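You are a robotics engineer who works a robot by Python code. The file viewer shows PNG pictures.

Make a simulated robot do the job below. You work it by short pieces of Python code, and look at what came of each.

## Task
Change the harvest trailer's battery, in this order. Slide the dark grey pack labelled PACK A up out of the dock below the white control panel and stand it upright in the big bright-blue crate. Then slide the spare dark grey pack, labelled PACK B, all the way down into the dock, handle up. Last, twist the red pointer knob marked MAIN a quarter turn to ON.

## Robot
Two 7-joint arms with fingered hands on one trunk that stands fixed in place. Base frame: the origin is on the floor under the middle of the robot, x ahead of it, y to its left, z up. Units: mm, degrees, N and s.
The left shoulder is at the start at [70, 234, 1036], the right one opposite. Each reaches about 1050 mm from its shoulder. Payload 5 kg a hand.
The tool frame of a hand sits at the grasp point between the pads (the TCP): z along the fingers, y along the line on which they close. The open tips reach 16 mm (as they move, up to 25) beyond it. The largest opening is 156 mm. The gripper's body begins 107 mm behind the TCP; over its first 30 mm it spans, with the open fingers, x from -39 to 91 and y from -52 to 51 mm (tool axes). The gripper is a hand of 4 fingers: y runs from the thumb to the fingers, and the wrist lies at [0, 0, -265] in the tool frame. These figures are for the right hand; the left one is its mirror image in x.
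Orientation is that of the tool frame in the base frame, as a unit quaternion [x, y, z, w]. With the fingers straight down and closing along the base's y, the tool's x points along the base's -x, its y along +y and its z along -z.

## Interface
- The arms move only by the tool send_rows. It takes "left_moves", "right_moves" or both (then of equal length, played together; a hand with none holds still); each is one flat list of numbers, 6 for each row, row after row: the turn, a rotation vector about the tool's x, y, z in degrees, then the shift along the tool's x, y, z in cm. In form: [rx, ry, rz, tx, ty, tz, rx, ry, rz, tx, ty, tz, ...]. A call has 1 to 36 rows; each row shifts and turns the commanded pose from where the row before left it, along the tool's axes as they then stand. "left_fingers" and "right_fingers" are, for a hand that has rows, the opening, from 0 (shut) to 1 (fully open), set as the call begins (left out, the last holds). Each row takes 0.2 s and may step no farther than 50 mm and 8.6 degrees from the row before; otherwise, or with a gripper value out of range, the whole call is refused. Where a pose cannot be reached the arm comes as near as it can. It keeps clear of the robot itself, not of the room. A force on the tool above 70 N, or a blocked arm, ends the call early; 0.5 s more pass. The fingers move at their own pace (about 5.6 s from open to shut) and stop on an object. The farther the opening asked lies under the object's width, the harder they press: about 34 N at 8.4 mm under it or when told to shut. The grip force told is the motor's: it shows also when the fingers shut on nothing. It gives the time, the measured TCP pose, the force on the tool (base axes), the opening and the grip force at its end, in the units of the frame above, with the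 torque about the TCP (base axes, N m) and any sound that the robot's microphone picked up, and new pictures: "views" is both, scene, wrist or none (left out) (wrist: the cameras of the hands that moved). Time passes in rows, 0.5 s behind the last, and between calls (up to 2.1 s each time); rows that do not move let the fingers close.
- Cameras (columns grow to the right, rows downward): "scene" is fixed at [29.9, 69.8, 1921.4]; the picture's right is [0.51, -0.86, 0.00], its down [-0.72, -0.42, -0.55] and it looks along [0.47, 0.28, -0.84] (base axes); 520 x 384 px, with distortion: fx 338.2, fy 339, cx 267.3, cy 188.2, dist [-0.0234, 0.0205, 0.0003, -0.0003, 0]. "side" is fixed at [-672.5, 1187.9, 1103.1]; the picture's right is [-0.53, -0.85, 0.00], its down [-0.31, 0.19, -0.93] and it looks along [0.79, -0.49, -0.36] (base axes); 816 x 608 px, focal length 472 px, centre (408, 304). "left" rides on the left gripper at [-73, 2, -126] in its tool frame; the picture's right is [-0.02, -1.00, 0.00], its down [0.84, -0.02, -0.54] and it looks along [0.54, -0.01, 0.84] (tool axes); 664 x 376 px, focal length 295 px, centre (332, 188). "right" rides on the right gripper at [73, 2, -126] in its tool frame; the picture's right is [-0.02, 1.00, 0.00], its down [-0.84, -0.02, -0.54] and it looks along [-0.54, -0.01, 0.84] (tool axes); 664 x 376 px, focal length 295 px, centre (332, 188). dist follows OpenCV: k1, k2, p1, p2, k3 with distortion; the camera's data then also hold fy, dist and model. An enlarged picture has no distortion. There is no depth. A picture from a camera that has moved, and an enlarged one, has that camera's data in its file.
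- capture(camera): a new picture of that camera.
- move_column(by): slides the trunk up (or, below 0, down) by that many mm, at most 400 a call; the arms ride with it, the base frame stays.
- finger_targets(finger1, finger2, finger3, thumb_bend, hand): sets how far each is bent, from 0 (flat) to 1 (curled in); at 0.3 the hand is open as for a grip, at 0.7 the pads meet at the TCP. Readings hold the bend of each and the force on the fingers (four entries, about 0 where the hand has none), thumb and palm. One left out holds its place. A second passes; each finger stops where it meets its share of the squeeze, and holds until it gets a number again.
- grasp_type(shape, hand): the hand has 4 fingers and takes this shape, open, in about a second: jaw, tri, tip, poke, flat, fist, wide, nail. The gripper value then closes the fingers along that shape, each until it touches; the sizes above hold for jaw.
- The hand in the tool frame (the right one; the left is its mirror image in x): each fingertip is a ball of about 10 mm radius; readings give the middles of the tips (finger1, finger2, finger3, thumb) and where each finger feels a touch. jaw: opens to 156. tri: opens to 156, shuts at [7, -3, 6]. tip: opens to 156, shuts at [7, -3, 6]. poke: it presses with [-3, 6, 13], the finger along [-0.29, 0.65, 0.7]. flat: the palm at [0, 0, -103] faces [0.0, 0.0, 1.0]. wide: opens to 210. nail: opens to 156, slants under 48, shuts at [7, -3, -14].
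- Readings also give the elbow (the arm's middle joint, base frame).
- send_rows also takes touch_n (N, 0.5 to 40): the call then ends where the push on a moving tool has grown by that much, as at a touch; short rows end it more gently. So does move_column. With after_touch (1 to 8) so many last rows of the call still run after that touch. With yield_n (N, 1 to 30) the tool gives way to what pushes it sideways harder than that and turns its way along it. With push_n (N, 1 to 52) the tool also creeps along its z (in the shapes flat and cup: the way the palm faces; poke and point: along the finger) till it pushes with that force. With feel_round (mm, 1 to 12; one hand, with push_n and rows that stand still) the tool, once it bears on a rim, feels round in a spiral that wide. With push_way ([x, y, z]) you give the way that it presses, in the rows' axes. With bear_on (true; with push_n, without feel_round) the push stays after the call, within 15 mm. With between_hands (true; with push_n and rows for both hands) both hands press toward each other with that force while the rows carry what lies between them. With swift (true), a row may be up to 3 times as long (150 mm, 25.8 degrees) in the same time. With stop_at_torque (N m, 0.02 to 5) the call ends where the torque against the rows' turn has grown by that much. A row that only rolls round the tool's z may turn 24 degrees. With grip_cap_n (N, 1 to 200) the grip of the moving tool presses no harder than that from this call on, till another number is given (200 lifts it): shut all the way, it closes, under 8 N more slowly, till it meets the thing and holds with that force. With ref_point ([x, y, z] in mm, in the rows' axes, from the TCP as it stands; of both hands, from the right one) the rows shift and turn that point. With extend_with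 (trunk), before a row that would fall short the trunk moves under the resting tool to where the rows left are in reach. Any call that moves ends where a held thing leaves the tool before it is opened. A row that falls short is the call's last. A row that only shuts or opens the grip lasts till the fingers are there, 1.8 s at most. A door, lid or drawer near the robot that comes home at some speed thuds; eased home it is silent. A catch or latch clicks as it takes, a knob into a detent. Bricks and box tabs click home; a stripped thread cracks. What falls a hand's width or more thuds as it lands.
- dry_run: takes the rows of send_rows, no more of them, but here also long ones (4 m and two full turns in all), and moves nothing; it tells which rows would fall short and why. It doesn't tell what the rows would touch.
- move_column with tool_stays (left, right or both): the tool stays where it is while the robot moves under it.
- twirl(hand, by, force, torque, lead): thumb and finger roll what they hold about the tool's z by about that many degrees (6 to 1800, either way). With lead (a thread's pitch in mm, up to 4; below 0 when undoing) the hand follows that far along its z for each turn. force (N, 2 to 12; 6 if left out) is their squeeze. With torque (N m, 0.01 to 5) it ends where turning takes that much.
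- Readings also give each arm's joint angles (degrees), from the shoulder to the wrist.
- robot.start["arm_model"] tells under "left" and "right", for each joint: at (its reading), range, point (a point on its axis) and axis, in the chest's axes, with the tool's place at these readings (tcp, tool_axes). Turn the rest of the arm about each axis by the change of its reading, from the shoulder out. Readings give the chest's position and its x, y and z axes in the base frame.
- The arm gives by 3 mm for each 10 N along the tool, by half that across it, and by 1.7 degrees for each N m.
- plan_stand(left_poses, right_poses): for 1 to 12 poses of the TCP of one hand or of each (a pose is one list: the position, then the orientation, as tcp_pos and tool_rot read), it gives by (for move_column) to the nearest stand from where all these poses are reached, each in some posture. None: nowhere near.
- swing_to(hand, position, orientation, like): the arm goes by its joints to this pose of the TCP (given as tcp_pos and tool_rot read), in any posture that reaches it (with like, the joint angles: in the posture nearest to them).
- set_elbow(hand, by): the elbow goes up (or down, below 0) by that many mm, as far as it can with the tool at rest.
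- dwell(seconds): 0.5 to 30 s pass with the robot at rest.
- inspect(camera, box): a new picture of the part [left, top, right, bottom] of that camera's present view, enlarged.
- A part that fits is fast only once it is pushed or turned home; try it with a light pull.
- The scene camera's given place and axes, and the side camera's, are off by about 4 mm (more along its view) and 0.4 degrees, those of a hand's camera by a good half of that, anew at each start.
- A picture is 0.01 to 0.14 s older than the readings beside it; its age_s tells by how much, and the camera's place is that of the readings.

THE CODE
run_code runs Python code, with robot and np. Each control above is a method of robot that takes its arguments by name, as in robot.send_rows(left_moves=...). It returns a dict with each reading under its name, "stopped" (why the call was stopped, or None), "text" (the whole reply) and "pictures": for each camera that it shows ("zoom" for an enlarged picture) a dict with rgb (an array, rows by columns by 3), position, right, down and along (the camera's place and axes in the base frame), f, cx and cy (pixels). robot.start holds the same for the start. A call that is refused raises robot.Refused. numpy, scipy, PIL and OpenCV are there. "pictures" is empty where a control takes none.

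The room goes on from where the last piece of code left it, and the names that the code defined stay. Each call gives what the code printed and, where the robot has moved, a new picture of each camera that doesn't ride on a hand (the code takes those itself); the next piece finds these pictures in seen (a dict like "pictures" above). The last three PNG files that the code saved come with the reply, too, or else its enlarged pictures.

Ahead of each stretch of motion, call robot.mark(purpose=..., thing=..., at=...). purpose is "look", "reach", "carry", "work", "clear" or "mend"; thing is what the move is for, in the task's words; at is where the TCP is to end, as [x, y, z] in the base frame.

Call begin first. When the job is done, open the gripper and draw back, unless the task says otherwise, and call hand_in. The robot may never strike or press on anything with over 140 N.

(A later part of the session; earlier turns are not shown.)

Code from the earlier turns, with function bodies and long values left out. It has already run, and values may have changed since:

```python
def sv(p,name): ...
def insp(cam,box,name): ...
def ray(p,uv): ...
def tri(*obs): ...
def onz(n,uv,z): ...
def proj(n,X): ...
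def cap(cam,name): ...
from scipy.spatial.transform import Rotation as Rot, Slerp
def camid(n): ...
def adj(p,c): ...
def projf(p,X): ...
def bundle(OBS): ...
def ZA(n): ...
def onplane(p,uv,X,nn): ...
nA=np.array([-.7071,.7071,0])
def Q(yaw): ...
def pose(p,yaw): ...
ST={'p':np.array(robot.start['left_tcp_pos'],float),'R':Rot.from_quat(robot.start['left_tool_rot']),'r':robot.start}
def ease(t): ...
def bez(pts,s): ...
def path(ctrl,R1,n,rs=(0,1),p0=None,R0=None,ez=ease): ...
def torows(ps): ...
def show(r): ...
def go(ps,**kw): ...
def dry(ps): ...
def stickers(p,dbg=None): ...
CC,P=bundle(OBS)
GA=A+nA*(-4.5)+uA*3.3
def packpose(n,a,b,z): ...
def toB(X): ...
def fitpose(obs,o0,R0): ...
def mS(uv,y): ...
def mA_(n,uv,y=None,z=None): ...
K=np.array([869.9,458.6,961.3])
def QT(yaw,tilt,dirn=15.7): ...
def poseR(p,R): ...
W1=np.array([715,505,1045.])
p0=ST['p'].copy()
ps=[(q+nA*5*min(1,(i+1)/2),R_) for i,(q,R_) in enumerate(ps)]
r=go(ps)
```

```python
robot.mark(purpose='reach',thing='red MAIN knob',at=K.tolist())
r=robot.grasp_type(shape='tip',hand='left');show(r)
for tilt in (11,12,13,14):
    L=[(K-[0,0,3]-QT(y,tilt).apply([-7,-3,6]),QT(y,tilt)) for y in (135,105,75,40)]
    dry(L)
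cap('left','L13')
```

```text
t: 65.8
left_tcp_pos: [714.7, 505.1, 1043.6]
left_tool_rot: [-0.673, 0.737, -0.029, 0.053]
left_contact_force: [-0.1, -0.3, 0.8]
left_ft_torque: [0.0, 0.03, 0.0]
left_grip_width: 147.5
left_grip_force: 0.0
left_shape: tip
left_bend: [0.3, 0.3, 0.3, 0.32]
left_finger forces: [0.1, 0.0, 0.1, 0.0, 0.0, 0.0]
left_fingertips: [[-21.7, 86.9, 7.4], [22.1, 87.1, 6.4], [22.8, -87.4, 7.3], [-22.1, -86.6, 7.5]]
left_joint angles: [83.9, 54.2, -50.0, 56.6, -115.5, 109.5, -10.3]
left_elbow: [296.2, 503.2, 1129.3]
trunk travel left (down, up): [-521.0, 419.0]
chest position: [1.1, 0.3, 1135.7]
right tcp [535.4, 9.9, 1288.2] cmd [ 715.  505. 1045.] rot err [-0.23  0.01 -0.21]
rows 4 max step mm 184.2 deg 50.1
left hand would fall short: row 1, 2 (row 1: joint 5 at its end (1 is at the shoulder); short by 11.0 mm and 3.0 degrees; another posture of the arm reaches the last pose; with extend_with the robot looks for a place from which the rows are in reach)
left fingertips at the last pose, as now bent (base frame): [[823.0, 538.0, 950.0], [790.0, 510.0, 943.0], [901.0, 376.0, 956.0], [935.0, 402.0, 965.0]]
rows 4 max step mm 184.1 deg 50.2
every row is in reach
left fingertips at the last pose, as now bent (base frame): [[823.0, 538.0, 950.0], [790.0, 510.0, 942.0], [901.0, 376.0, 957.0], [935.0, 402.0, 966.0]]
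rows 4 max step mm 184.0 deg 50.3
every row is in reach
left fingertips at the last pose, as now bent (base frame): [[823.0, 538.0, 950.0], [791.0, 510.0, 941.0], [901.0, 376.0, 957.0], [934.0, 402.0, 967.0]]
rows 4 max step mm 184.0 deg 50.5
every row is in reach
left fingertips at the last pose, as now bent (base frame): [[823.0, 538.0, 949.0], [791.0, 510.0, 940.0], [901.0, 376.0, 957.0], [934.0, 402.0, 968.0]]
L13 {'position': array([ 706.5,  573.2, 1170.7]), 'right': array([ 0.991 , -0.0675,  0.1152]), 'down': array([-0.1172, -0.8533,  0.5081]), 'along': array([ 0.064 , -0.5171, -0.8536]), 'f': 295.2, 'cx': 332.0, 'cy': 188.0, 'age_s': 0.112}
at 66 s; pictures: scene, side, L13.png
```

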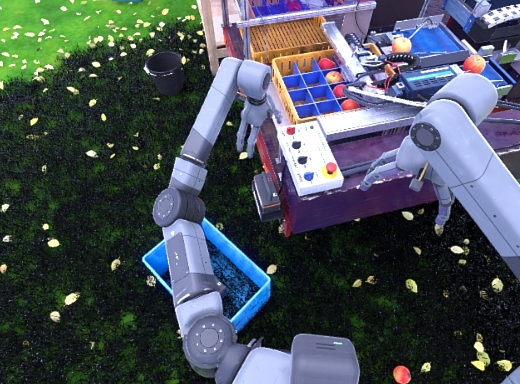

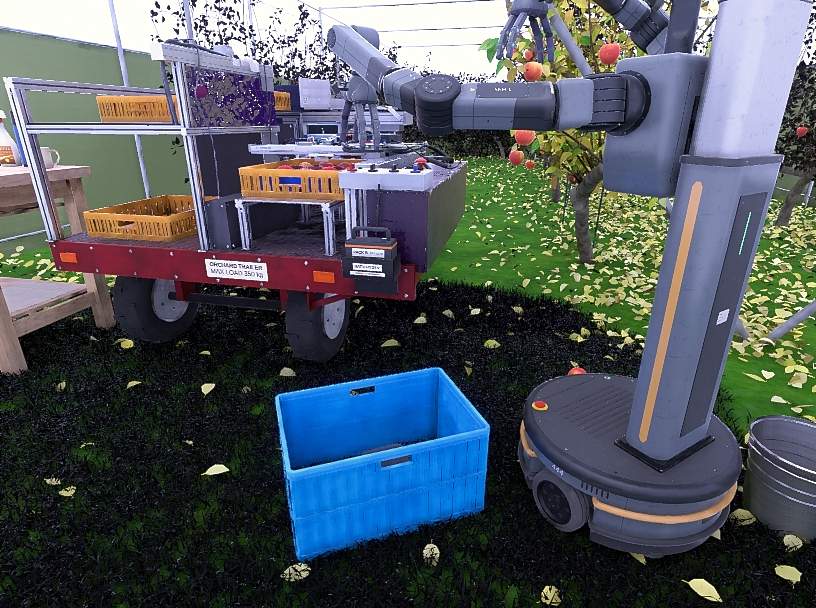

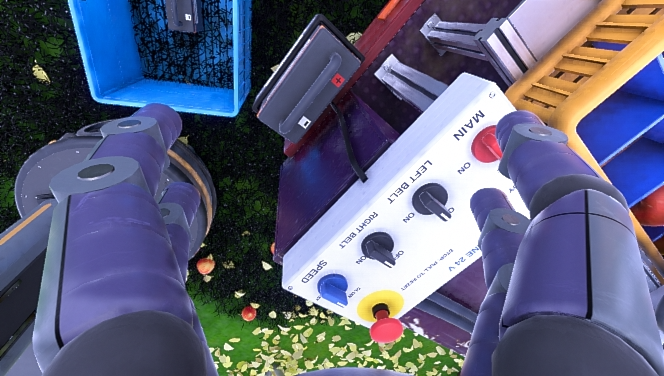

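```python
insp('left',[380,70,560,240],'L13z')
Rk=QT(135,15)
PK=K-Rk.apply([0,0,66])
ps=path([ST['p']+[90,-30,10],PK],Rk,17)
dry(ps)
r=go(ps,left_fingers=0.22)
cap('left','L14')
insp('left',[200,60,480,220],'L14z')
insp('side',[315,120,405,190],'s_14')
```

```text
L13z (376, 664, 3) {'position': array([ 706.5,  573.2, 1170.7]), 'right': array([ 0.991 , -0.0675,  0.1152]), 'down': array([-0.1172, -0.8533,  0.5081]), 'along': array([ 0.064 , -0.5171, -0.8536]), 'f': 652.9, 'cx': 26.8, 'cy': 261.0, 'age_s': 0.112}
rows 17 max step mm 13.3 deg 4.5
every row is in reach
left fingertips at the last pose, as now bent (base frame): [[780.0, 410.0, 994.0], [810.0, 378.0, 999.0], [929.0, 500.0, 1038.0], [899.0, 533.0, 1034.0]]
rows 17 max step mm 13.3 deg 4.5
t: 69.7
left_tcp_pos: [853.9, 454.5, 1022.5]
left_tool_rot: [0.916, -0.38, 0.102, -0.078]
left_contact_force: [0.7, -0.2, 0.7]
left_ft_torque: [0.04, 0.01, -0.01]
left_grip_width: 35.0
left_grip_force: 0.1
left_shape: tip
left_bend: [0.61, 0.61, 0.61, 0.61]
left_finger forces: [0.0, 0.0, 0.1, 0.0, 0.0, 0.0]
left_fingertips: [[-21.9, 27.0, 6.4], [22.0, 25.4, 6.2], [21.5, -26.3, 5.8], [-23.0, -26.9, 6.3]]
left_joint angles: [91.5, 32.6, -50.5, 27.6, -127.5, 93.7, 34.0]
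left_elbow: [379.5, 400.6, 1164.8]
left joints allow a turn about the tool's z of: [200.0, -140.0]
trunk travel left (down, up): [-521.0, 419.0]
chest position: [1.3, 0.2, 1135.7]
right tcp [535.6, 9.7, 1288.1] cmd [ 853.5  454.  1025.1] rot err [-0.25  0.18 -0.09]
L14 {'position': array([ 771.2,  496.7, 1134.5]), 'right': array([0.6628, 0.7164, 0.2179]), 'down': array([ 0.4591, -0.6187,  0.6376]), 'along': array([ 0.5916, -0.3225, -0.7389]), 'f': 295.2, 'cx': 332.0, 'cy': 188.0, 'age_s': 0.097}
L14z (376, 664, 3) {'position': array([ 771.2,  496.7, 1134.5]), 'right': array([0.6628, 0.7164, 0.2179]), 'down': array([ 0.4591, -0.6187,  0.6376]), 'along': array([ 0.5916, -0.3225, -0.7389]), 'f': 693.7, 'cx': 313.2, 'cy': 300.8, 'age_s': 0.097}
s_14 (608, 816, 3) {'position': array([-672.5, 1187.9, 1103.1]), 'right': array([-0.5274, -0.8496,  0.    ]), 'down': array([-0.3073,  0.1908, -0.9323]), 'along': array([ 0.7921, -0.4917, -0.3617]), 'f': 4096.6, 'cx': 824.9, 'cy': 1598.2, 'age_s': 0.113}
at 70 s; pictures: scene, side, L14.png, L14z.png, s_14.png
```

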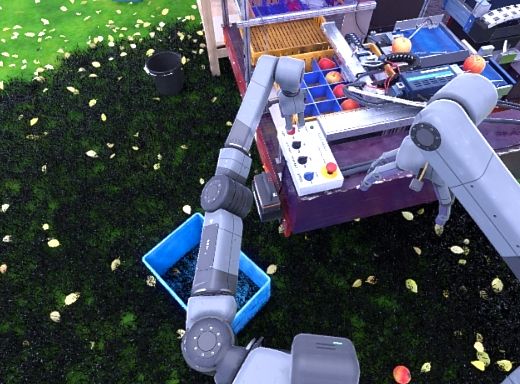

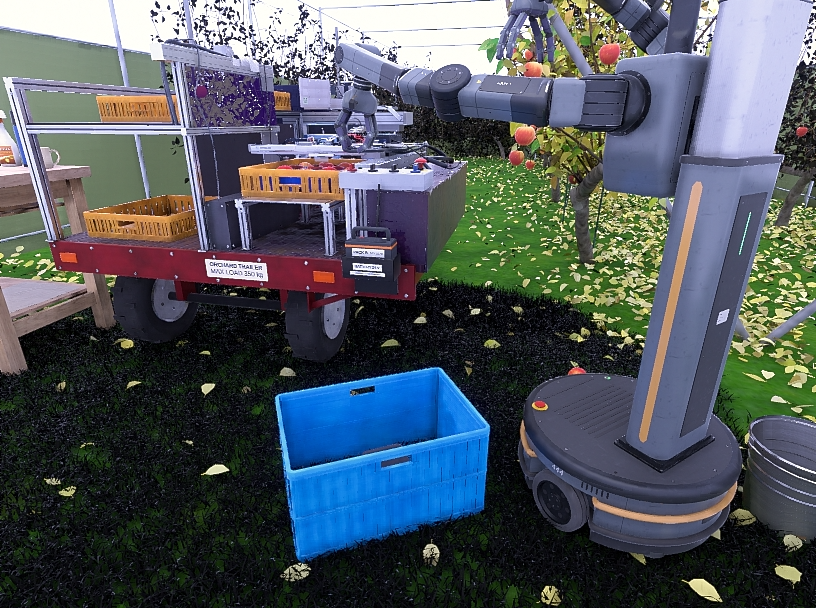

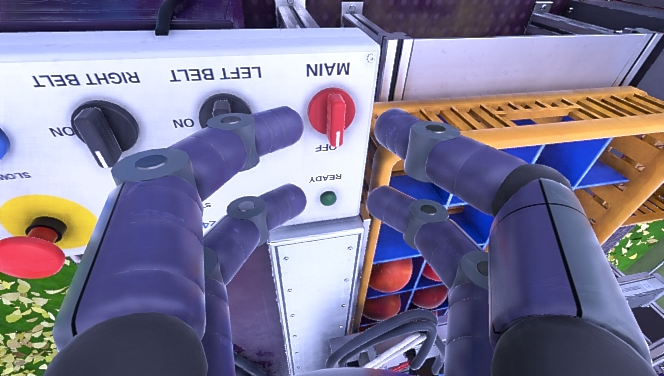

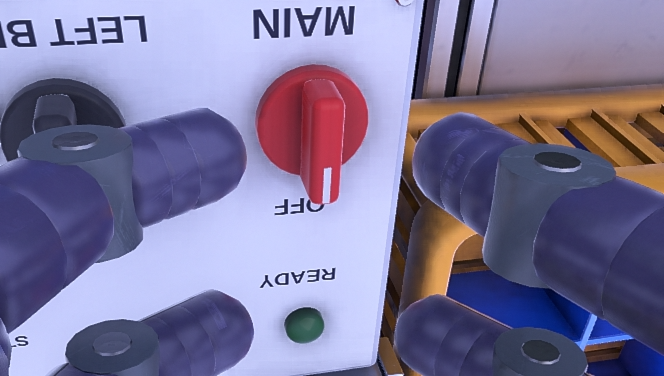

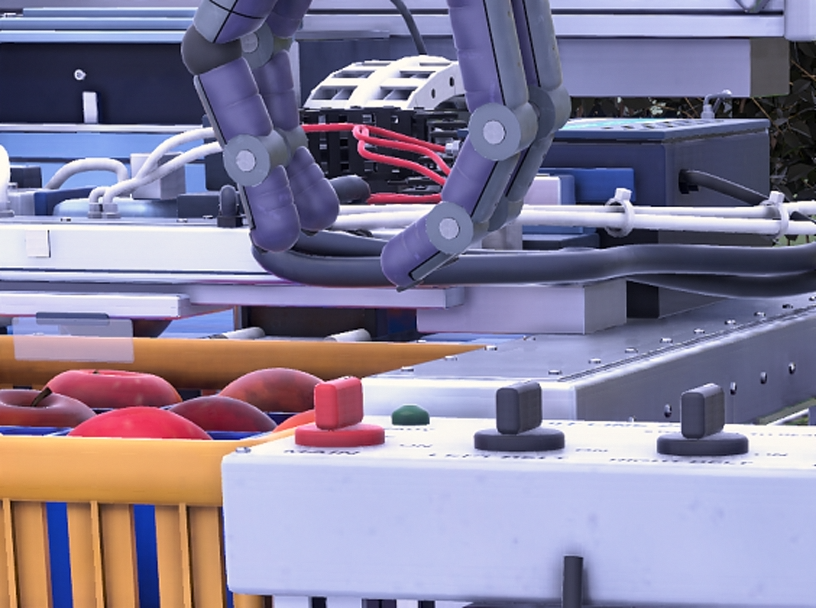

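```python
r=ST['r'];Rm=Rot.from_quat(r['left_tool_rot']);tp=np.array(r['left_tcp_pos'])
for t in r['left_fingertips']: print(projf(ZA('s_14'),tp+Rm.apply(t)).round(1),projf(ZA('L14z'),tp+Rm.apply(t)).round(1))
print('K proj',projf(ZA('L14z'),K),projf(ZA('L14z'),P['rdy']),projf(ZA('s_14'),K))
a=onz(ZA('L14z'),(326,98),960.5);b=onz(ZA('L14z'),(324,204),960.5);print(a,b,(a+b)/2,np.degrees(np.arctan2(*(b-a)[1::-1])))
print(tri((ZA('L14z'),(325,153)),(ZA('s_K'),(360,221)),(ZA('c_K'),(202,150))))
print('disc',onz(ZA('L14z'),(313,122),944),tri((ZA('L14z'),(313,122)),(ZA('s_K'),(362,309))))
def RK(yaw,roll,pitch):
    # roll about the bar's axis (wrist leans to tool +y), pitch about the pinch axis (wrist leans to tool +x)
    return Q(yaw)*Rot.from_euler('x',roll,degrees=True)*Rot.from_euler('y',-pitch,degrees=True)
PIN=np.array([22,0,6.])
def kpose(turn,c):
    pitch=np.interp(turn,[0,25,45,75,90,110],[0,1,5,11.5,14,17.5])
    R=RK(135-turn,14,pitch);return (c-R.apply(PIN),R)
c0=np.array([869.9,458.6,959])
for t in range(0,111,15):
    q,R=kpose(t,c0);w=q-R.apply([0,0,265]);print(t,q.round(0),round(np.linalg.norm(w-[71,234,1136]),1),[round((q+R.apply(f))[2],1) for f in ([-22,5,6],[22,15,6],[22,-15,6],[-22,-5,6],[-22,27,6])])
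dry([kpose(t,c0) for t in range(0,111,10)])
```

```text
[403.5 263.7] [196.1 158.9]
[436.4 240.7] [215.3 334.9]
[312.8 208.4] [432.8 338.5]
[271.2 230.2] [460.9 159.9]
K proj [323.47381346 161.07202522] [301.67600731 336.64048345] [338.62357241 380.58878239]
[856.6 472.  960.5] [881.4 448.6 960.5] [869.  460.3 960.5] -43.33627499570843
(array([869.2, 459.4, 961.1]), [1.3, 0.5, 1.0])
disc [867.6 461.8 944. ] (array([867.6, 461. , 943.3]), [0.7, 0.7])
0 [853. 473. 965.] 766.9 [np.float64(957.8), np.float64(955.4), np.float64(962.6), np.float64(960.2), np.float64(952.5)]
15 [858. 477. 965.] 766.4 [np.float64(958.2), np.float64(955.4), np.float64(962.6), np.float64(960.7), np.float64(952.9)]
30 [863. 479. 966.] 769.3 [np.float64(959.3), np.float64(955.4), np.float64(962.6), np.float64(961.7), np.float64(954.0)]
45 [868. 480. 967.] 771.2 [np.float64(961.5), np.float64(955.4), np.float64(962.6), np.float64(963.9), np.float64(956.2)]
60 [873. 479. 968.] 769.8 [np.float64(963.9), np.float64(955.4), np.float64(962.6), np.float64(966.3), np.float64(958.6)]
75 [878. 477. 969.] 766.1 [np.float64(966.3), np.float64(955.4), np.float64(962.6), np.float64(968.7), np.float64(961.0)]
90 [882. 475. 970.] 764.9 [np.float64(968.1), np.float64(955.4), np.float64(962.6), np.float64(970.5), np.float64(962.8)]
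105 [885. 471. 971.] 765.1 [np.float64(970.0), np.float64(955.4), np.float64(962.6), np.float64(972.4), np.float64(964.7)]
rows 12 max step mm 63.2 deg 9.9
every row is in reach
left fingertips at the last pose, as now bent (base frame): [[895.0, 503.0, 963.0], [858.0, 482.0, 950.0], [880.0, 435.0, 963.0], [917.0, 456.0, 976.0]]
at 70 s; pictures: scene, side
```

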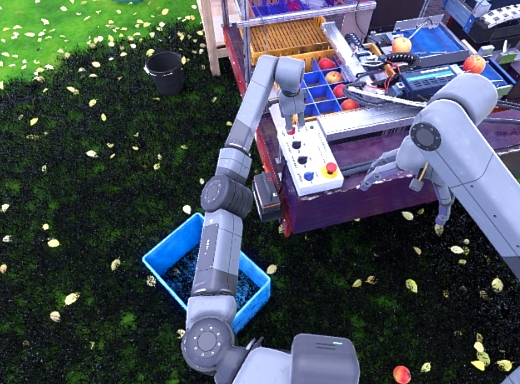

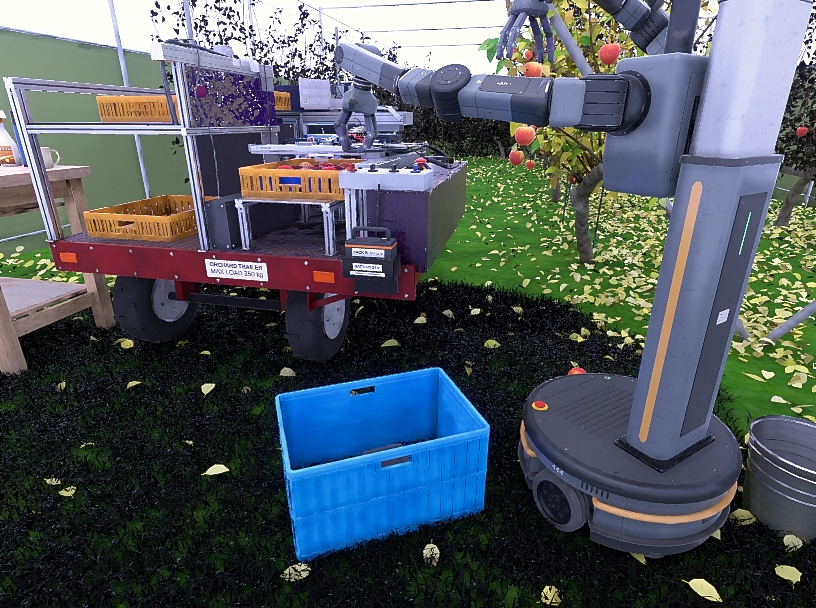

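```python
ck=np.array([868.2,460.3,960.7])
q,R=kpose(0,ck)
robot.mark(purpose='reach',thing='red MAIN knob',at=q.tolist())
r=go(path([q+[0,0,40],q],R,9,rs=(0,.7)),left_fingers=0.18)
insp('left',[200,90,480,250],'L15z')
insp('side',[325,140,385,188],'s_15')
Rm=Rot.from_quat(r['left_tool_rot']);print([(np.array(r['left_tcp_pos'])+Rm.apply(t)).round(1) for t in r['left_fingertips']])
```

```text
rows 9 max step mm 10.6 deg 2.4
t: 71.7
left_tcp_pos: [850.3, 477.0, 963.9]
left_tool_rot: [0.916, -0.381, 0.046, -0.113]
left_contact_force: [-0.4, 0.9, 0.7]
left_ft_torque: [0.01, -0.04, 0.01]
left_grip_width: 27.2
left_grip_force: 0.0
left_shape: tip
left_bend: [0.63, 0.63, 0.63, 0.63]
left_finger forces: [0.0, 0.0, 0.0, 0.0, 0.0, 0.0]
left_fingertips: [[-22.9, 22.9, 6.2], [22.4, 24.0, 7.0], [22.1, -23.7, 6.4], [-21.1, -23.1, 5.9]]
left_joint angles: [89.7, 30.5, -54.5, 23.4, -131.0, 91.3, 32.8]
left_elbow: [384.7, 389.7, 1153.9]
left joints allow a turn about the tool's z of: [200.0, -140.0]
trunk travel left (down, up): [-521.0, 419.0]
chest position: [1.2, 0.4, 1135.7]
right tcp [535.6, 10.0, 1288.1] cmd [851.6 474.8 966.5] rot err [ 0.09  0.06 -0.16]
L15z (376, 664, 3) {'position': array([ 775.6,  504.8, 1085.8]), 'right': array([0.671 , 0.701 , 0.2418]), 'down': array([ 0.5127, -0.6741,  0.5318]), 'along': array([ 0.5358, -0.2328, -0.8116]), 'f': 693.7, 'cx': 313.2, 'cy': 230.3, 'age_s': 0.118}
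s_15 (608, 816, 3) {'position': array([-672.5, 1187.9, 1103.1]), 'right': array([-0.5274, -0.8496,  0.    ]), 'down': array([-0.3073,  0.1908, -0.9323]), 'along': array([ 0.7921, -0.4917, -0.3617]), 'f': 5974.2, 'cx': 1079.3, 'cy': 2077.3, 'age_s': 0.101}
[array([819.4, 478.6, 952.4]), array([850.8, 445.9, 951.3]), array([883.3, 478.6, 963.4]), array([852.3, 508.8, 963.8])]
at 72 s; pictures: scene, side, L15z.png, s_15.png
```

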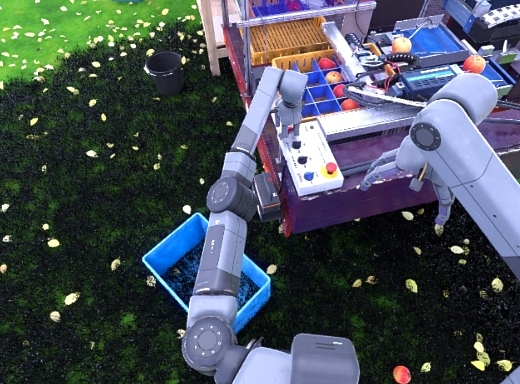

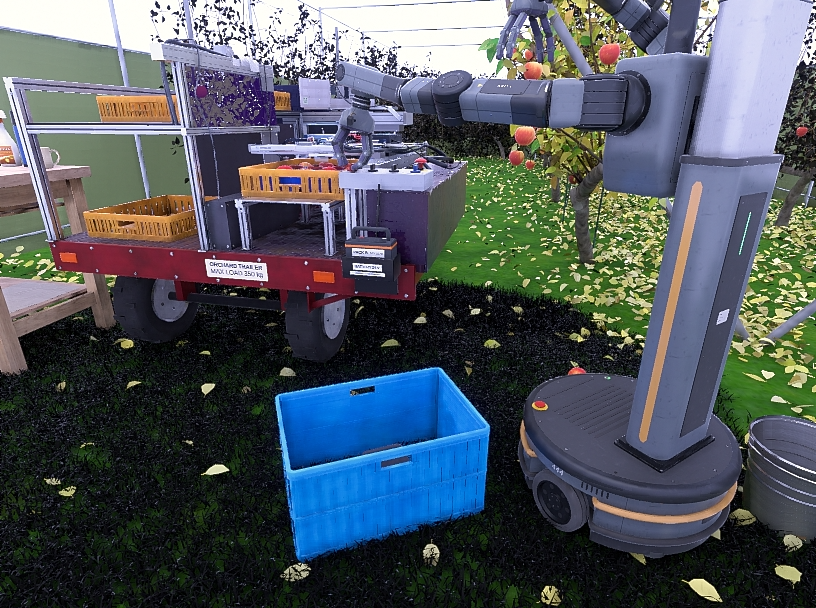

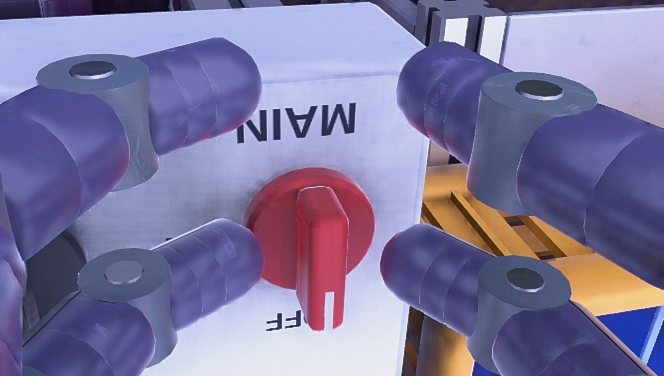

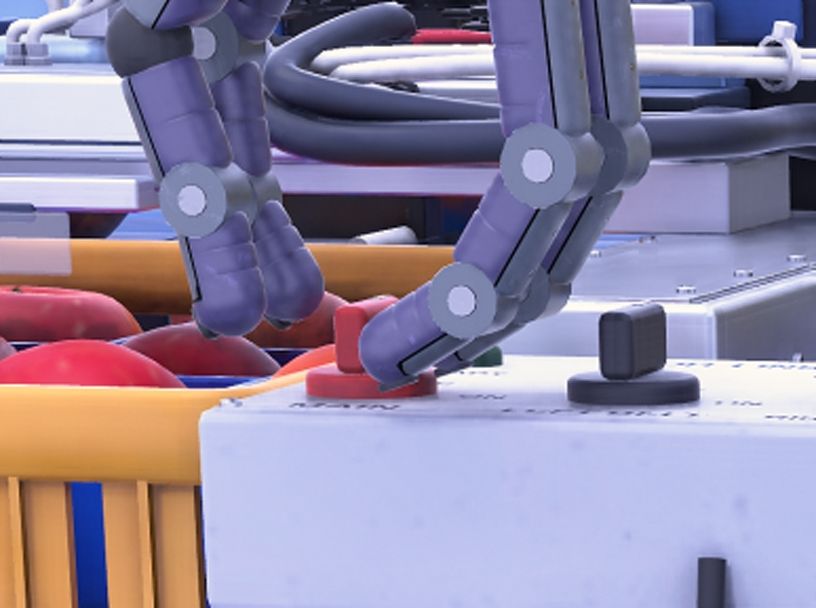

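```python
ck=ck+[1.2,-1.5,0.3]
r=go([kpose(0,ck)]*3,left_fingers=0.0)
insp('left',[200,90,480,250],'L16z')
insp('side',[325,140,385,188],'s_16')
Rm=Rot.from_quat(r['left_tool_rot']);print([(np.array(r['left_tcp_pos'])+Rm.apply(t)).round(1) for t in r['left_fingertips']])
```

```text
rows 3 max step mm 1.9 deg 0.0
t: 72.9
left_tcp_pos: [849.8, 474.1, 964.5]
left_tool_rot: [0.916, -0.381, 0.047, -0.113]
left_contact_force: [-0.1, -0.1, -0.1]
left_mean force: [-0.41, -0.12, 0.32]
left_ft_torque: [-0.04, 0.0, 0.0]
left_grip_width: 0.2
left_grip_force: 18.6
left_shape: tip
left_bend: [0.7, 0.69, 0.67, 0.7]
left_finger forces: [0.0, 1.8, 1.0, 0.1, 0.1, 0.1]
left_fingertips: [[-22.1, 8.6, 7.3], [21.0, 12.2, 6.7], [22.4, -16.3, 5.8], [-22.4, -7.2, 7.0]]
left_touch: [-, [22.3, 4.2, 8.3], [22.1, -7.8, 5.6], -]
left_joint angles: [89.9, 30.1, -54.5, 22.8, -131.1, 91.2, 32.7]
left_elbow: [388.5, 388.7, 1154.2]
left joints allow a turn about the tool's z of: [200.0, -140.0]
trunk travel left (down, up): [-521.0, 419.0]
chest position: [1.0, 0.2, 1135.7]
right tcp [535.3, 9.7, 1288.2] cmd [852.8 473.3 966.8] rot err [ 0.05 -0.05 -0.17]
L16z (376, 664, 3) {'position': array([ 777.5,  503.2, 1086.4]), 'right': array([0.672 , 0.6997, 0.2427]), 'down': array([ 0.5104, -0.675 ,  0.5327]), 'along': array([ 0.5365, -0.2341, -0.8107]), 'f': 693.7, 'cx': 313.2, 'cy': 230.3, 'age_s': 0.118}
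s_16 (608, 816, 3) {'position': array([-672.5, 1187.9, 1103.1]), 'right': array([-0.5274, -0.8496,  0.    ]), 'down': array([-0.3073,  0.1908, -0.9323]), 'along': array([ 0.7921, -0.4917, -0.3617]), 'f': 5974.2, 'cx': 1079.3, 'cy': 2077.3, 'age_s': 0.101}
[array([829.6, 485.1, 955.3]), array([857.4, 452. , 955. ]), array([877.8, 470.4, 962.8]), array([840.2, 496.1, 959.5])]
at 73 s; pictures: scene, side, L16z.png, s_16.png
```

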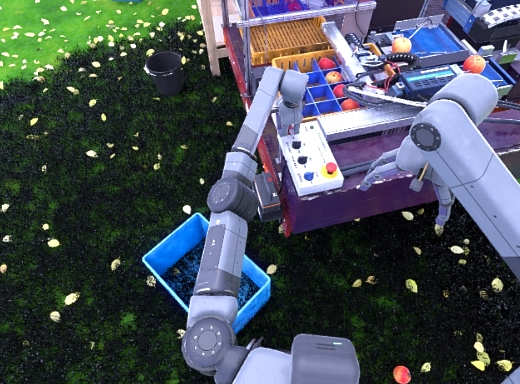

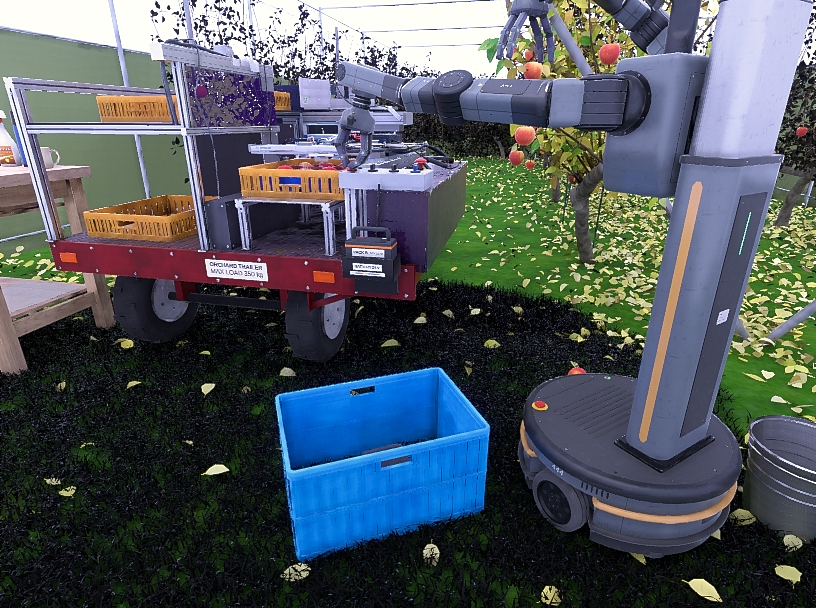

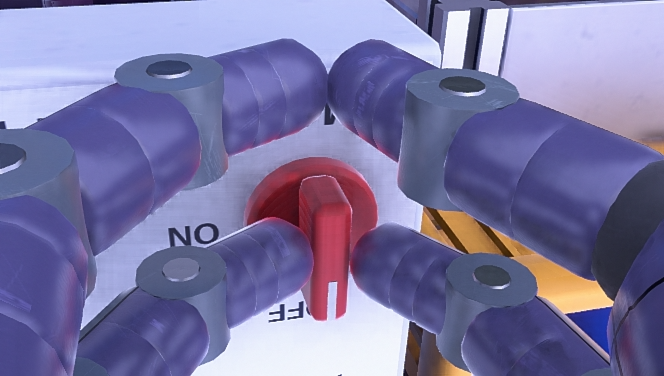

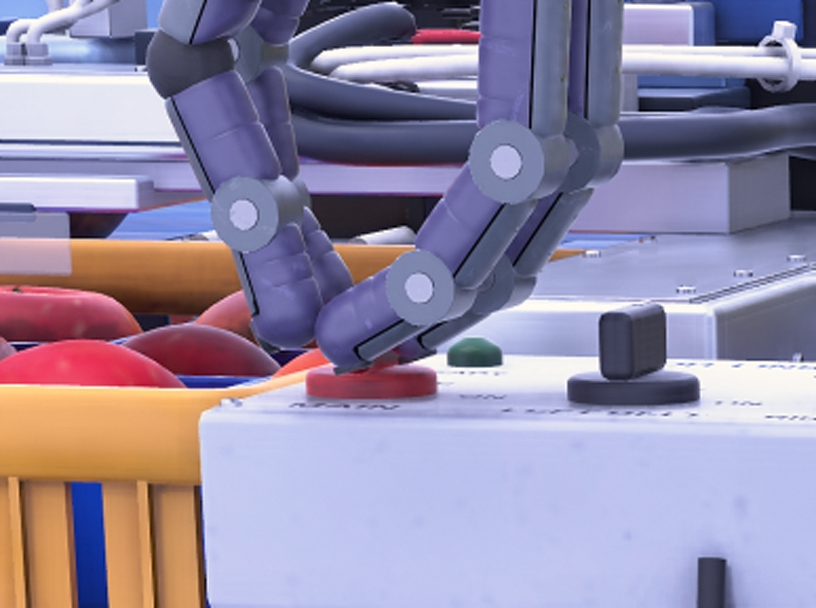

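```python
r=go([kpose(0,ck)]*2)
insp('left',[200,90,480,250],'L17z')
```

```text
rows 2 max step mm 0.0 deg 0.0
t: 73.8
left_tcp_pos: [849.9, 474.2, 964.8]
left_tool_rot: [0.916, -0.381, 0.047, -0.113]
left_contact_force: [-0.6, -0.3, 0.1]
left_mean force: [-0.2, -0.44, -0.1]
left_ft_torque: [0.05, -0.02, 0.0]
left_grip_width: 5.1
left_grip_force: 19.6
left_shape: tip
left_bend: [0.71, 0.69, 0.67, 0.69]
left_finger forces: [0.0, 4.9, 4.3, 0.0, 0.0, 0.0]
left_fingertips: [[-21.8, 8.2, 4.6], [22.0, 11.7, 7.5], [22.5, -14.7, 7.2], [-21.3, -9.9, 4.6]]
left_touch: [-, [22.6, 4.5, 9.2], [22.2, -7.1, 8.0], -]
left_joint angles: [89.9, 30.0, -54.5, 22.7, -131.1, 91.2, 32.6]
left_elbow: [390.2, 387.7, 1155.5]
left joints allow a turn about the tool's z of: [200.0, -140.0]
trunk travel left (down, up): [-521.0, 419.0]
chest position: [1.1, 0.2, 1135.7]
right tcp [535.3, 9.8, 1288.2] cmd [852.8 473.3 966.8] rot err [ 0.05 -0.05 -0.17]
L17z (376, 664, 3) {'position': array([ 777.6,  503.3, 1086.7]), 'right': array([0.672 , 0.6997, 0.2426]), 'down': array([ 0.5105, -0.675 ,  0.5327]), 'along': array([ 0.5365, -0.2342, -0.8107]), 'f': 693.7, 'cx': 313.2, 'cy': 230.3, 'age_s': 0.119}
at 74 s; pictures: scene, side, L17z.png
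```

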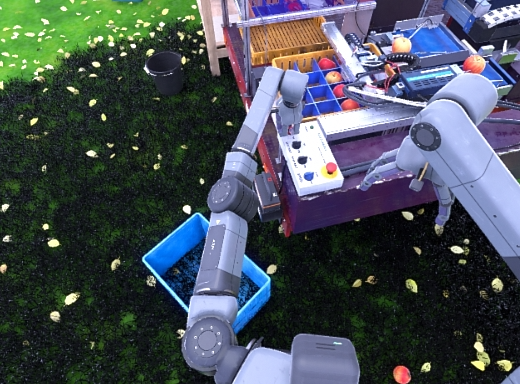

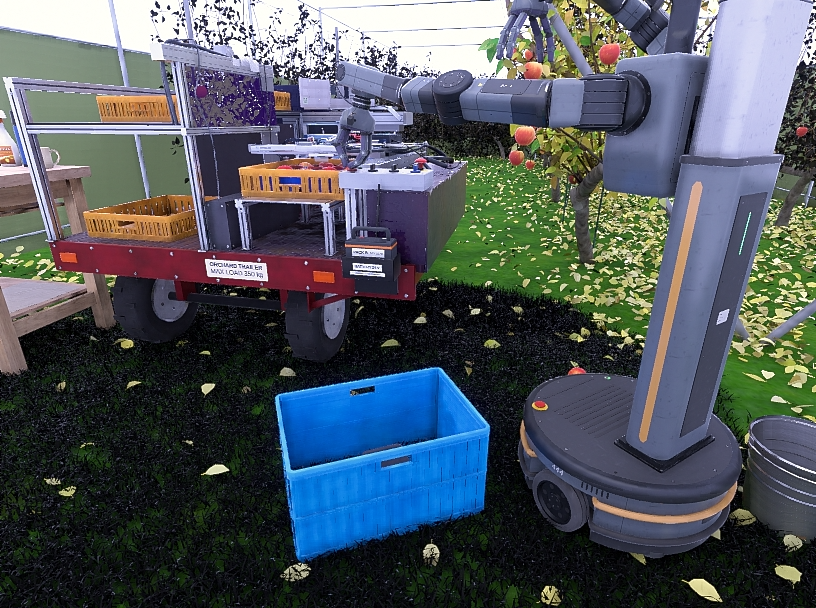

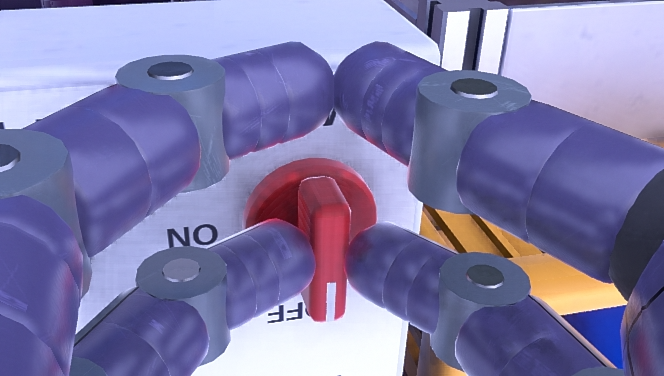

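```python
r=robot.finger_targets(finger2=0.75,finger3=0.74,hand='left');show(r)
insp('left',[200,90,480,250],'L18z')
```

```text
t: 74.8
left_tcp_pos: [850.2, 474.6, 964.3]
left_tool_rot: [0.917, -0.38, 0.047, -0.113]
left_contact_force: [2.1, 0.1, -0.4]
left_mean force: [0.96, 0.35, 0.29]
left_ft_torque: [-0.03, 0.0, 0.06]
left_grip_width: 0.1
left_grip_force: 8.6
left_shape: fingers
left_bend: [0.72, 0.69, 0.68, 0.7]
left_finger forces: [0.1, 8.0, 9.6, 0.1, 0.1, 0.0]
left_fingertips: [[-21.2, 5.8, 4.0], [22.3, 11.5, 5.7], [22.2, -12.9, 5.8], [-21.9, -7.4, 4.7]]
left_touch: [-, [21.3, 4.3, 8.7], [21.9, -6.4, 5.1], -]
left_joint angles: [89.9, 30.0, -54.5, 22.6, -131.1, 91.1, 32.7]
left_elbow: [390.2, 387.7, 1155.5]
trunk travel left (down, up): [-521.0, 419.0]
chest position: [1.3, 0.4, 1135.7]
right tcp [535.6, 10.0, 1288.1] cmd [852.8 473.3 966.8] rot err [ 0.03 -0.05 -0.02]
L18z (376, 664, 3) {'position': array([ 777.9,  503.6, 1086.2]), 'right': array([0.6709, 0.7007, 0.2427]), 'down': array([ 0.5113, -0.6742,  0.5329]), 'along': array([ 0.537 , -0.2334, -0.8106]), 'f': 693.7, 'cx': 313.2, 'cy': 230.3, 'age_s': 0.119}
at 75 s; pictures: scene, side, L18z.png
```

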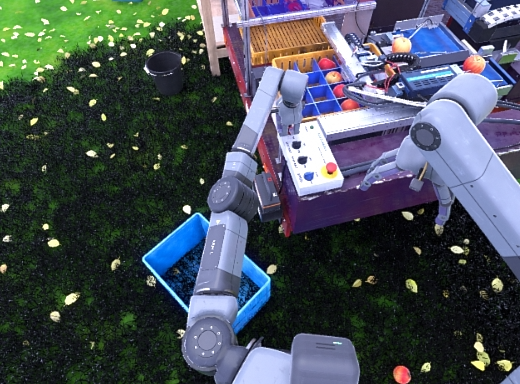

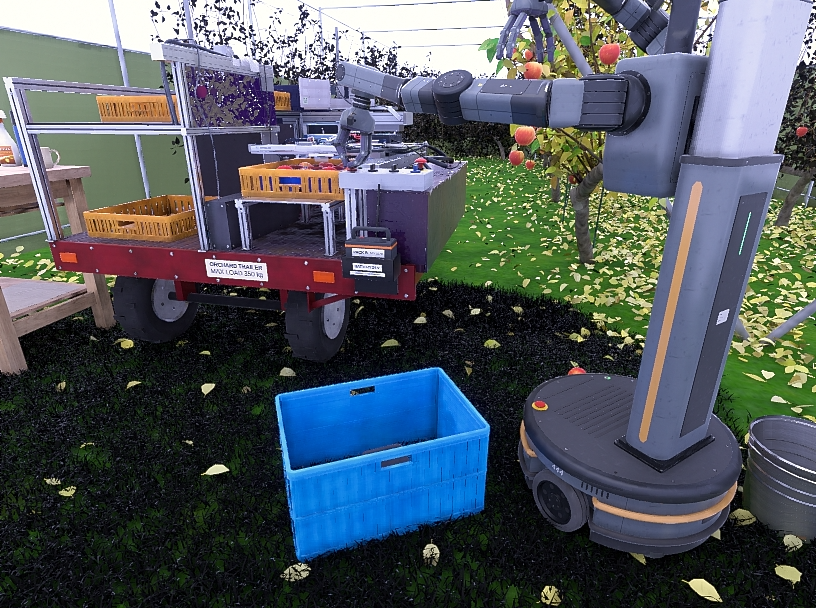

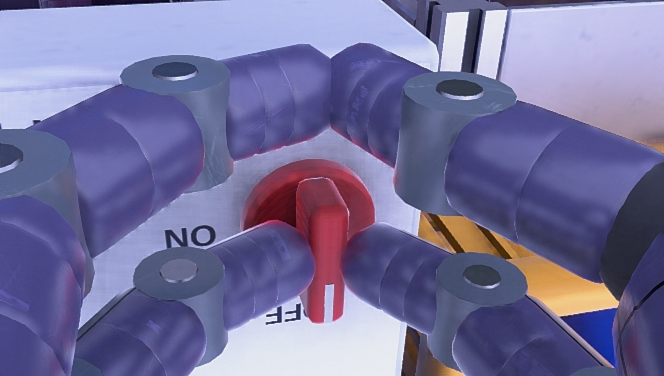

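```python
robot.mark(purpose='work',thing='red MAIN knob',at=kpose(92,ck)[0].tolist())
ps=[kpose(92*ease(i/19),ck) for i in range(1,20)]
r=go(ps,stop_at_torque=0.7)
insp('left',[200,90,480,250],'L19z')
insp('side',[325,140,385,188],'s_19')
insp('scene',[272,112,322,152],'c_19')
```

```text
rows 19 max step mm 2.6 deg 7.0
t: 78.9
left_tcp_pos: [882.5, 474.9, 969.5]
left_tool_rot: [-0.374, 0.911, -0.068, 0.16]
left_contact_force: [3.0, 4.1, 1.9]
left_ft_torque: [0.0, 0.03, 0.04]
left_grip_width: 0.1
left_grip_force: 9.2
left_shape: fingers
left_bend: [0.72, 0.69, 0.69, 0.7]
left_finger forces: [0.1, 9.3, 9.3, 0.0, 0.0, 0.1]
left_fingertips: [[-21.2, 5.8, 4.0], [21.6, 12.6, 5.8], [21.8, -11.5, 6.0], [-21.9, -7.4, 4.7]]
left_touch: [-, [21.5, 5.1, 7.9], [21.8, -6.2, 6.0], -]
left_joint angles: [88.4, 32.9, -51.7, 21.4, -120.2, 82.4, -60.9]
left_elbow: [378.5, 402.6, 1146.5]
left joints allow a turn about the tool's z of: [110.0, -230.0]
trunk travel left (down, up): [-521.0, 419.0]
chest position: [1.2, 0.6, 1135.7]
heard: click
right tcp [535.4, 10.2, 1288.2] cmd [882.  474.3 971.9] rot err [-0.06 -0.08 -0.14]
L19z (376, 664, 3) {'position': array([ 888.6,  528.4, 1103.8]), 'right': array([ 0.6756, -0.6936,  0.2498]), 'down': array([-0.734 , -0.601 ,  0.3163]), 'along': array([-0.0693, -0.3971, -0.9152]), 'f': 693.7, 'cx': 313.2, 'cy': 230.3, 'age_s': 0.104}
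s_19 (608, 816, 3) {'position': array([-672.5, 1187.9, 1103.1]), 'right': array([-0.5274, -0.8496,  0.    ]), 'down': array([-0.3073,  0.1908, -0.9323]), 'along': array([ 0.7921, -0.4917, -0.3617]), 'f': 5974.2, 'cx': 1079.3, 'cy': 2077.3, 'age_s': 0.12}
c_19 (385, 520, 3) {'position': array([  29.9,   69.8, 1921.4]), 'right': array([ 0.5077, -0.8615,  0.    ]), 'down': array([-0.7207, -0.4247, -0.548 ]), 'along': array([ 0.4721,  0.2782, -0.8365]), 'f': 3251.9, 'cx': -25.9, 'cy': 732.5, 'age_s': 0.117}
at 79 s; pictures: scene, side, L19z.png, s_19.png, c_19.png
```

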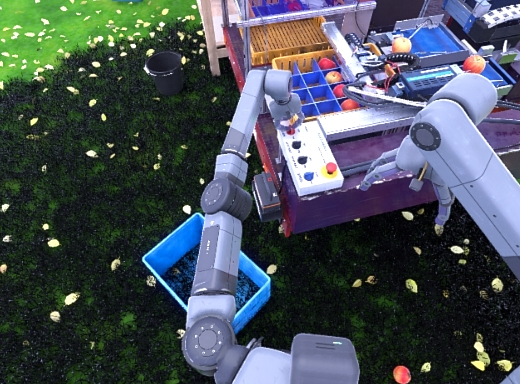

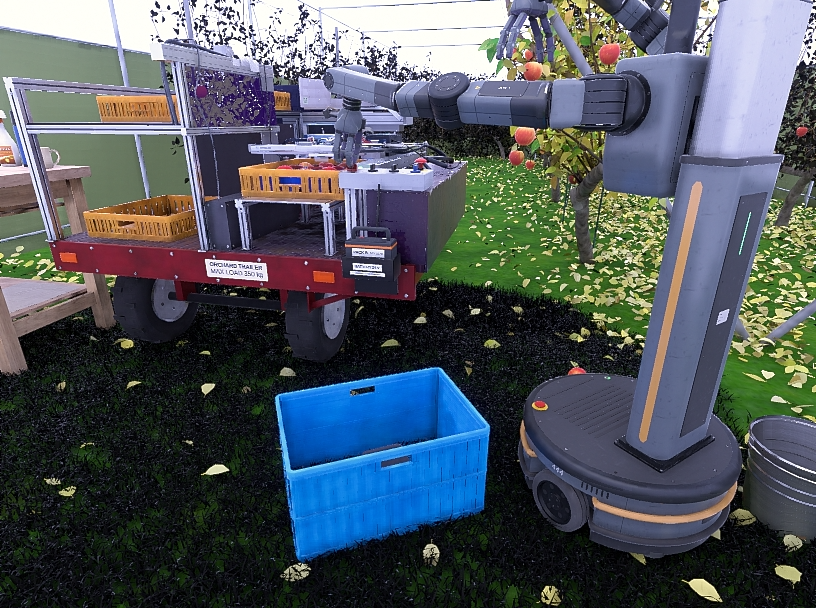

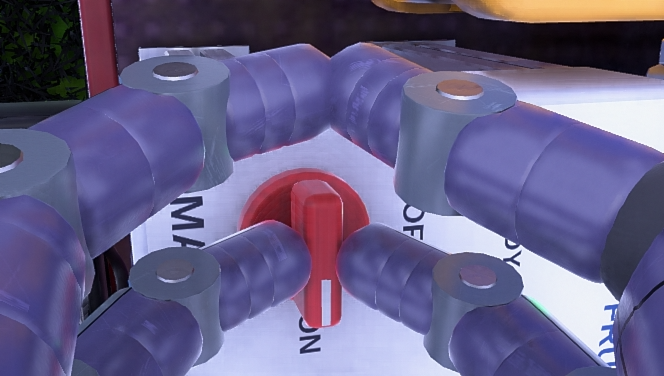

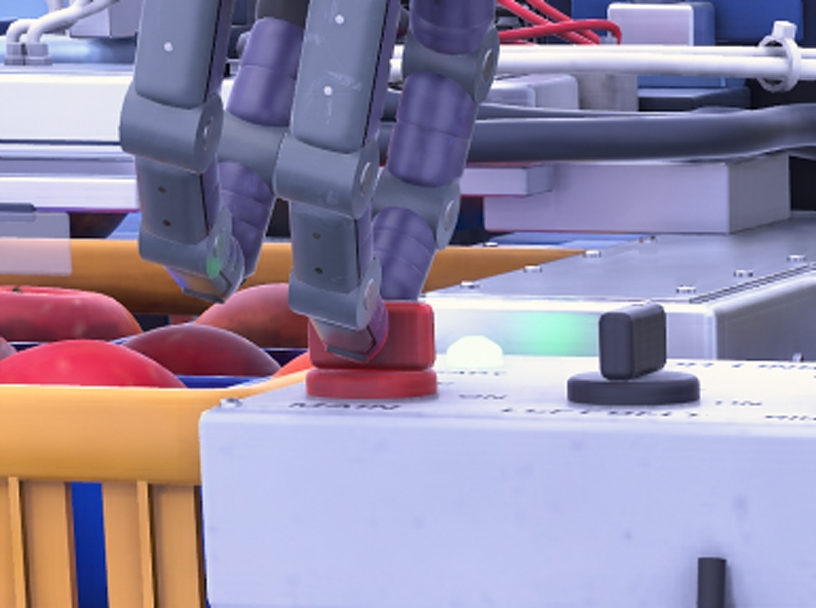

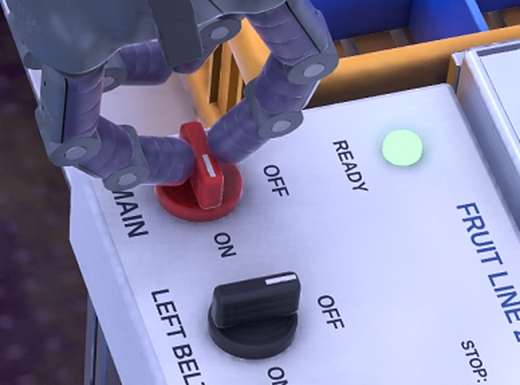

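```python
E=np.array([660,520,1090.])
robot.mark(purpose='clear',thing='red MAIN knob',at=E.tolist())
r=robot.finger_targets(finger1=0.63,finger2=0.63,finger3=0.63,thumb_bend=0.63,hand='left');show(r)
p0=ST['p'].copy();up=-ST['R'].apply([0,0,1])
ps=path([p0+up*85,p0+up*110+[-60,10,10],E],QT(43,16),14)
dry(ps)
if max(r['left_finger forces'])<1.5:
    r=go(ps,left_fingers=0.6)
insp('scene',[270,112,350,200],'c_20')
insp('side',[320,140,460,310],'s_20')
cap('left','L20')
```

```text
t: 79.7
left_tcp_pos: [882.2, 474.4, 968.7]
left_tool_rot: [-0.374, 0.911, -0.068, 0.158]
left_contact_force: [-0.4, 0.4, -0.3]
left_mean force: [0.64, 0.82, 0.29]
left_ft_torque: [-0.01, 0.0, -0.01]
left_grip_width: 31.2
left_grip_force: 0.1
left_shape: fingers
left_bend: [0.63, 0.63, 0.63, 0.62]
left_finger forces: [0.0, 0.0, 0.0, 0.1, 0.0, 0.0]
left_fingertips: [[-22.0, 23.5, 7.3], [21.8, 24.2, 5.7], [21.8, -23.8, 6.1], [-22.1, -22.9, 6.3]]
left_joint angles: [88.1, 33.1, -51.7, 21.8, -120.1, 82.5, -60.7]
left_elbow: [378.7, 403.3, 1145.9]
trunk travel left (down, up): [-521.0, 419.0]
chest position: [1.1, 0.3, 1135.7]
right tcp [535.4, 9.8, 1288.2] cmd [882.  474.3 971.9] rot err [-0.15  0.13 -0.16]
rows 14 max step mm 29.2 deg 0.7
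every row is in reach
left fingertips at the last pose, as now bent (base frame): [[661.0, 553.0, 1084.0], [630.0, 524.0, 1074.0], [662.0, 488.0, 1080.0], [692.0, 519.0, 1090.0]]
rows 14 max step mm 29.2 deg 0.7
t: 82.8
left_tcp_pos: [659.7, 519.8, 1087.8]
left_tool_rot: [-0.364, 0.921, -0.015, 0.138]
left_contact_force: [0.0, 0.8, 0.5]
left_ft_torque: [0.0, -0.02, -0.01]
left_grip_width: 92.7
left_grip_force: 0.1
left_shape: tip
left_bend: [0.46, 0.46, 0.46, 0.47]
left_finger forces: [0.0, 0.0, 0.0, 0.0, 0.0, 0.0]
left_fingertips: [[-21.5, 56.1, 7.2], [22.4, 55.9, 6.9], [22.6, -56.1, 5.9], [-21.4, -56.1, 5.4]]
left_joint angles: [79.0, 67.8, -44.9, 75.8, -109.3, 107.0, -46.8]
left_elbow: [223.9, 548.2, 1128.5]
left joints allow a turn about the tool's z of: [120.0, -220.0]
trunk travel left (down, up): [-521.0, 419.0]
chest position: [1.1, 0.4, 1135.4]
right tcp [535.4, 10.0, 1288.2] cmd [ 660.  520. 1090.] rot err [-0.14  0.01  0.11]
c_20 (385, 520, 3) {'position': array([  29.9,   69.8, 1921.4]), 'right': array([ 0.5077, -0.8615,  0.    ]), 'down': array([-0.7207, -0.4247, -0.548 ]), 'along': array([ 0.4721,  0.2782, -0.8365]), 'f': 1479.3, 'cx': 72.6, 'cy': 333.5, 'age_s': 0.102}
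s_20 (608, 816, 3) {'position': array([-672.5, 1187.9, 1103.1]), 'right': array([-0.5274, -0.8496,  0.    ]), 'down': array([-0.3073,  0.1908, -0.9323]), 'along': array([ 0.7921, -0.4917, -0.3617]), 'f': 1686.8, 'cx': 472.4, 'cy': 586.5, 'age_s': 0.105}
L20 {'position': array([ 677.4,  562.7, 1225.7]), 'right': array([ 0.6816, -0.7192,  0.1349]), 'down': array([-0.7167, -0.6188,  0.3215]), 'along': array([-0.1477, -0.3158, -0.9373]), 'f': 295.2, 'cx': 332.0, 'cy': 188.0, 'age_s': 0.122}
at 83 s; pictures: scene, side, c_20.png, s_20.png, L20.png
```

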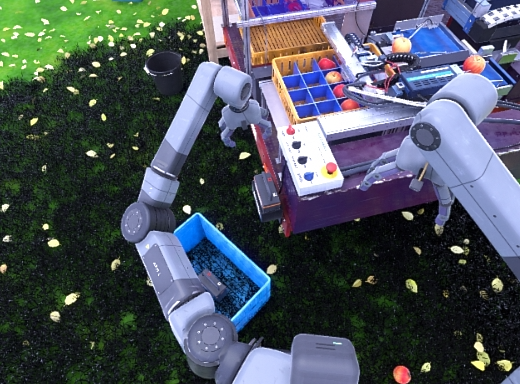

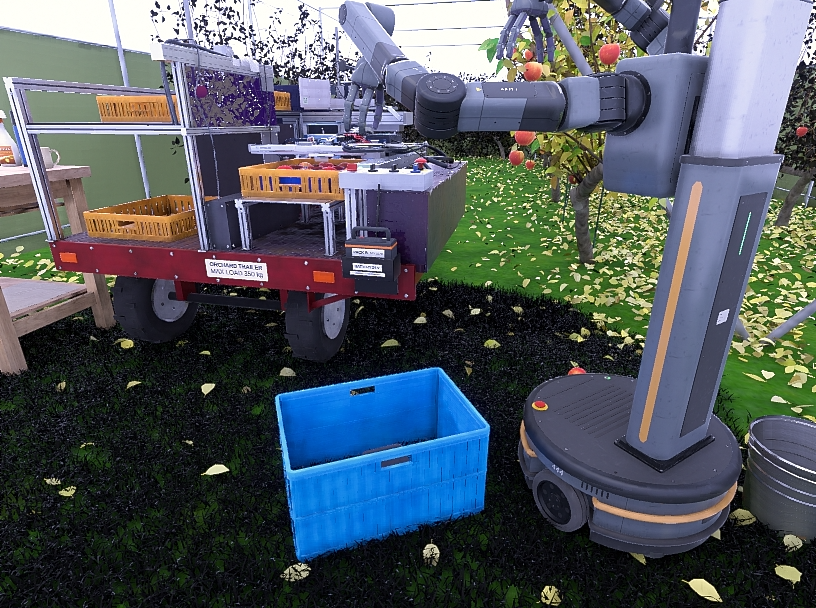

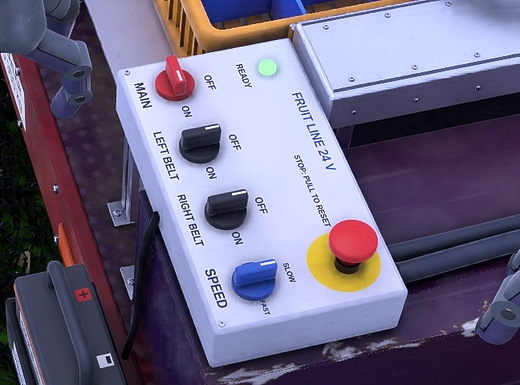

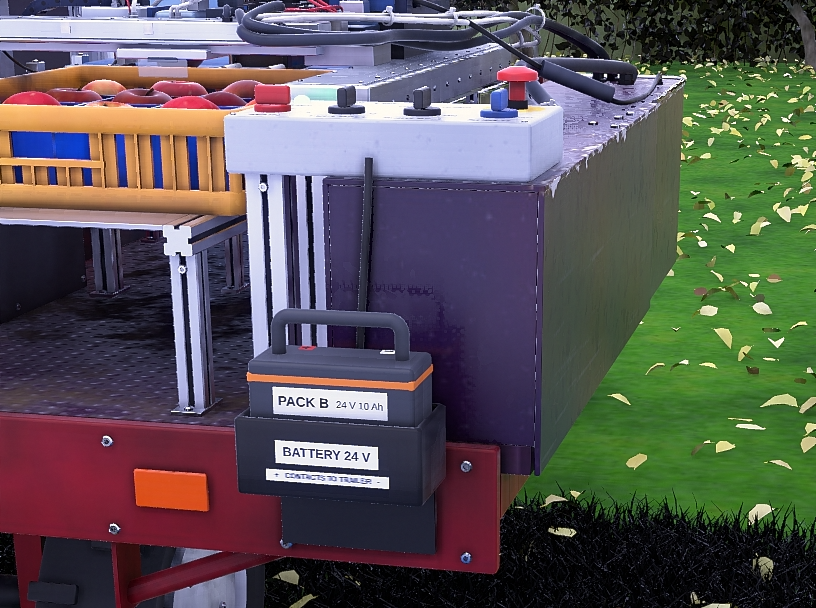

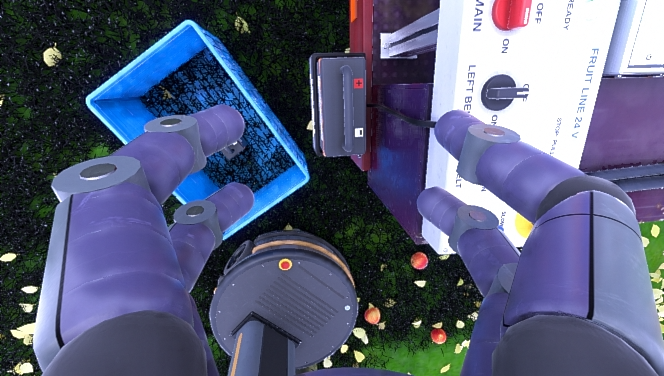

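Request:
hand_in()

```text
Handed in.
```

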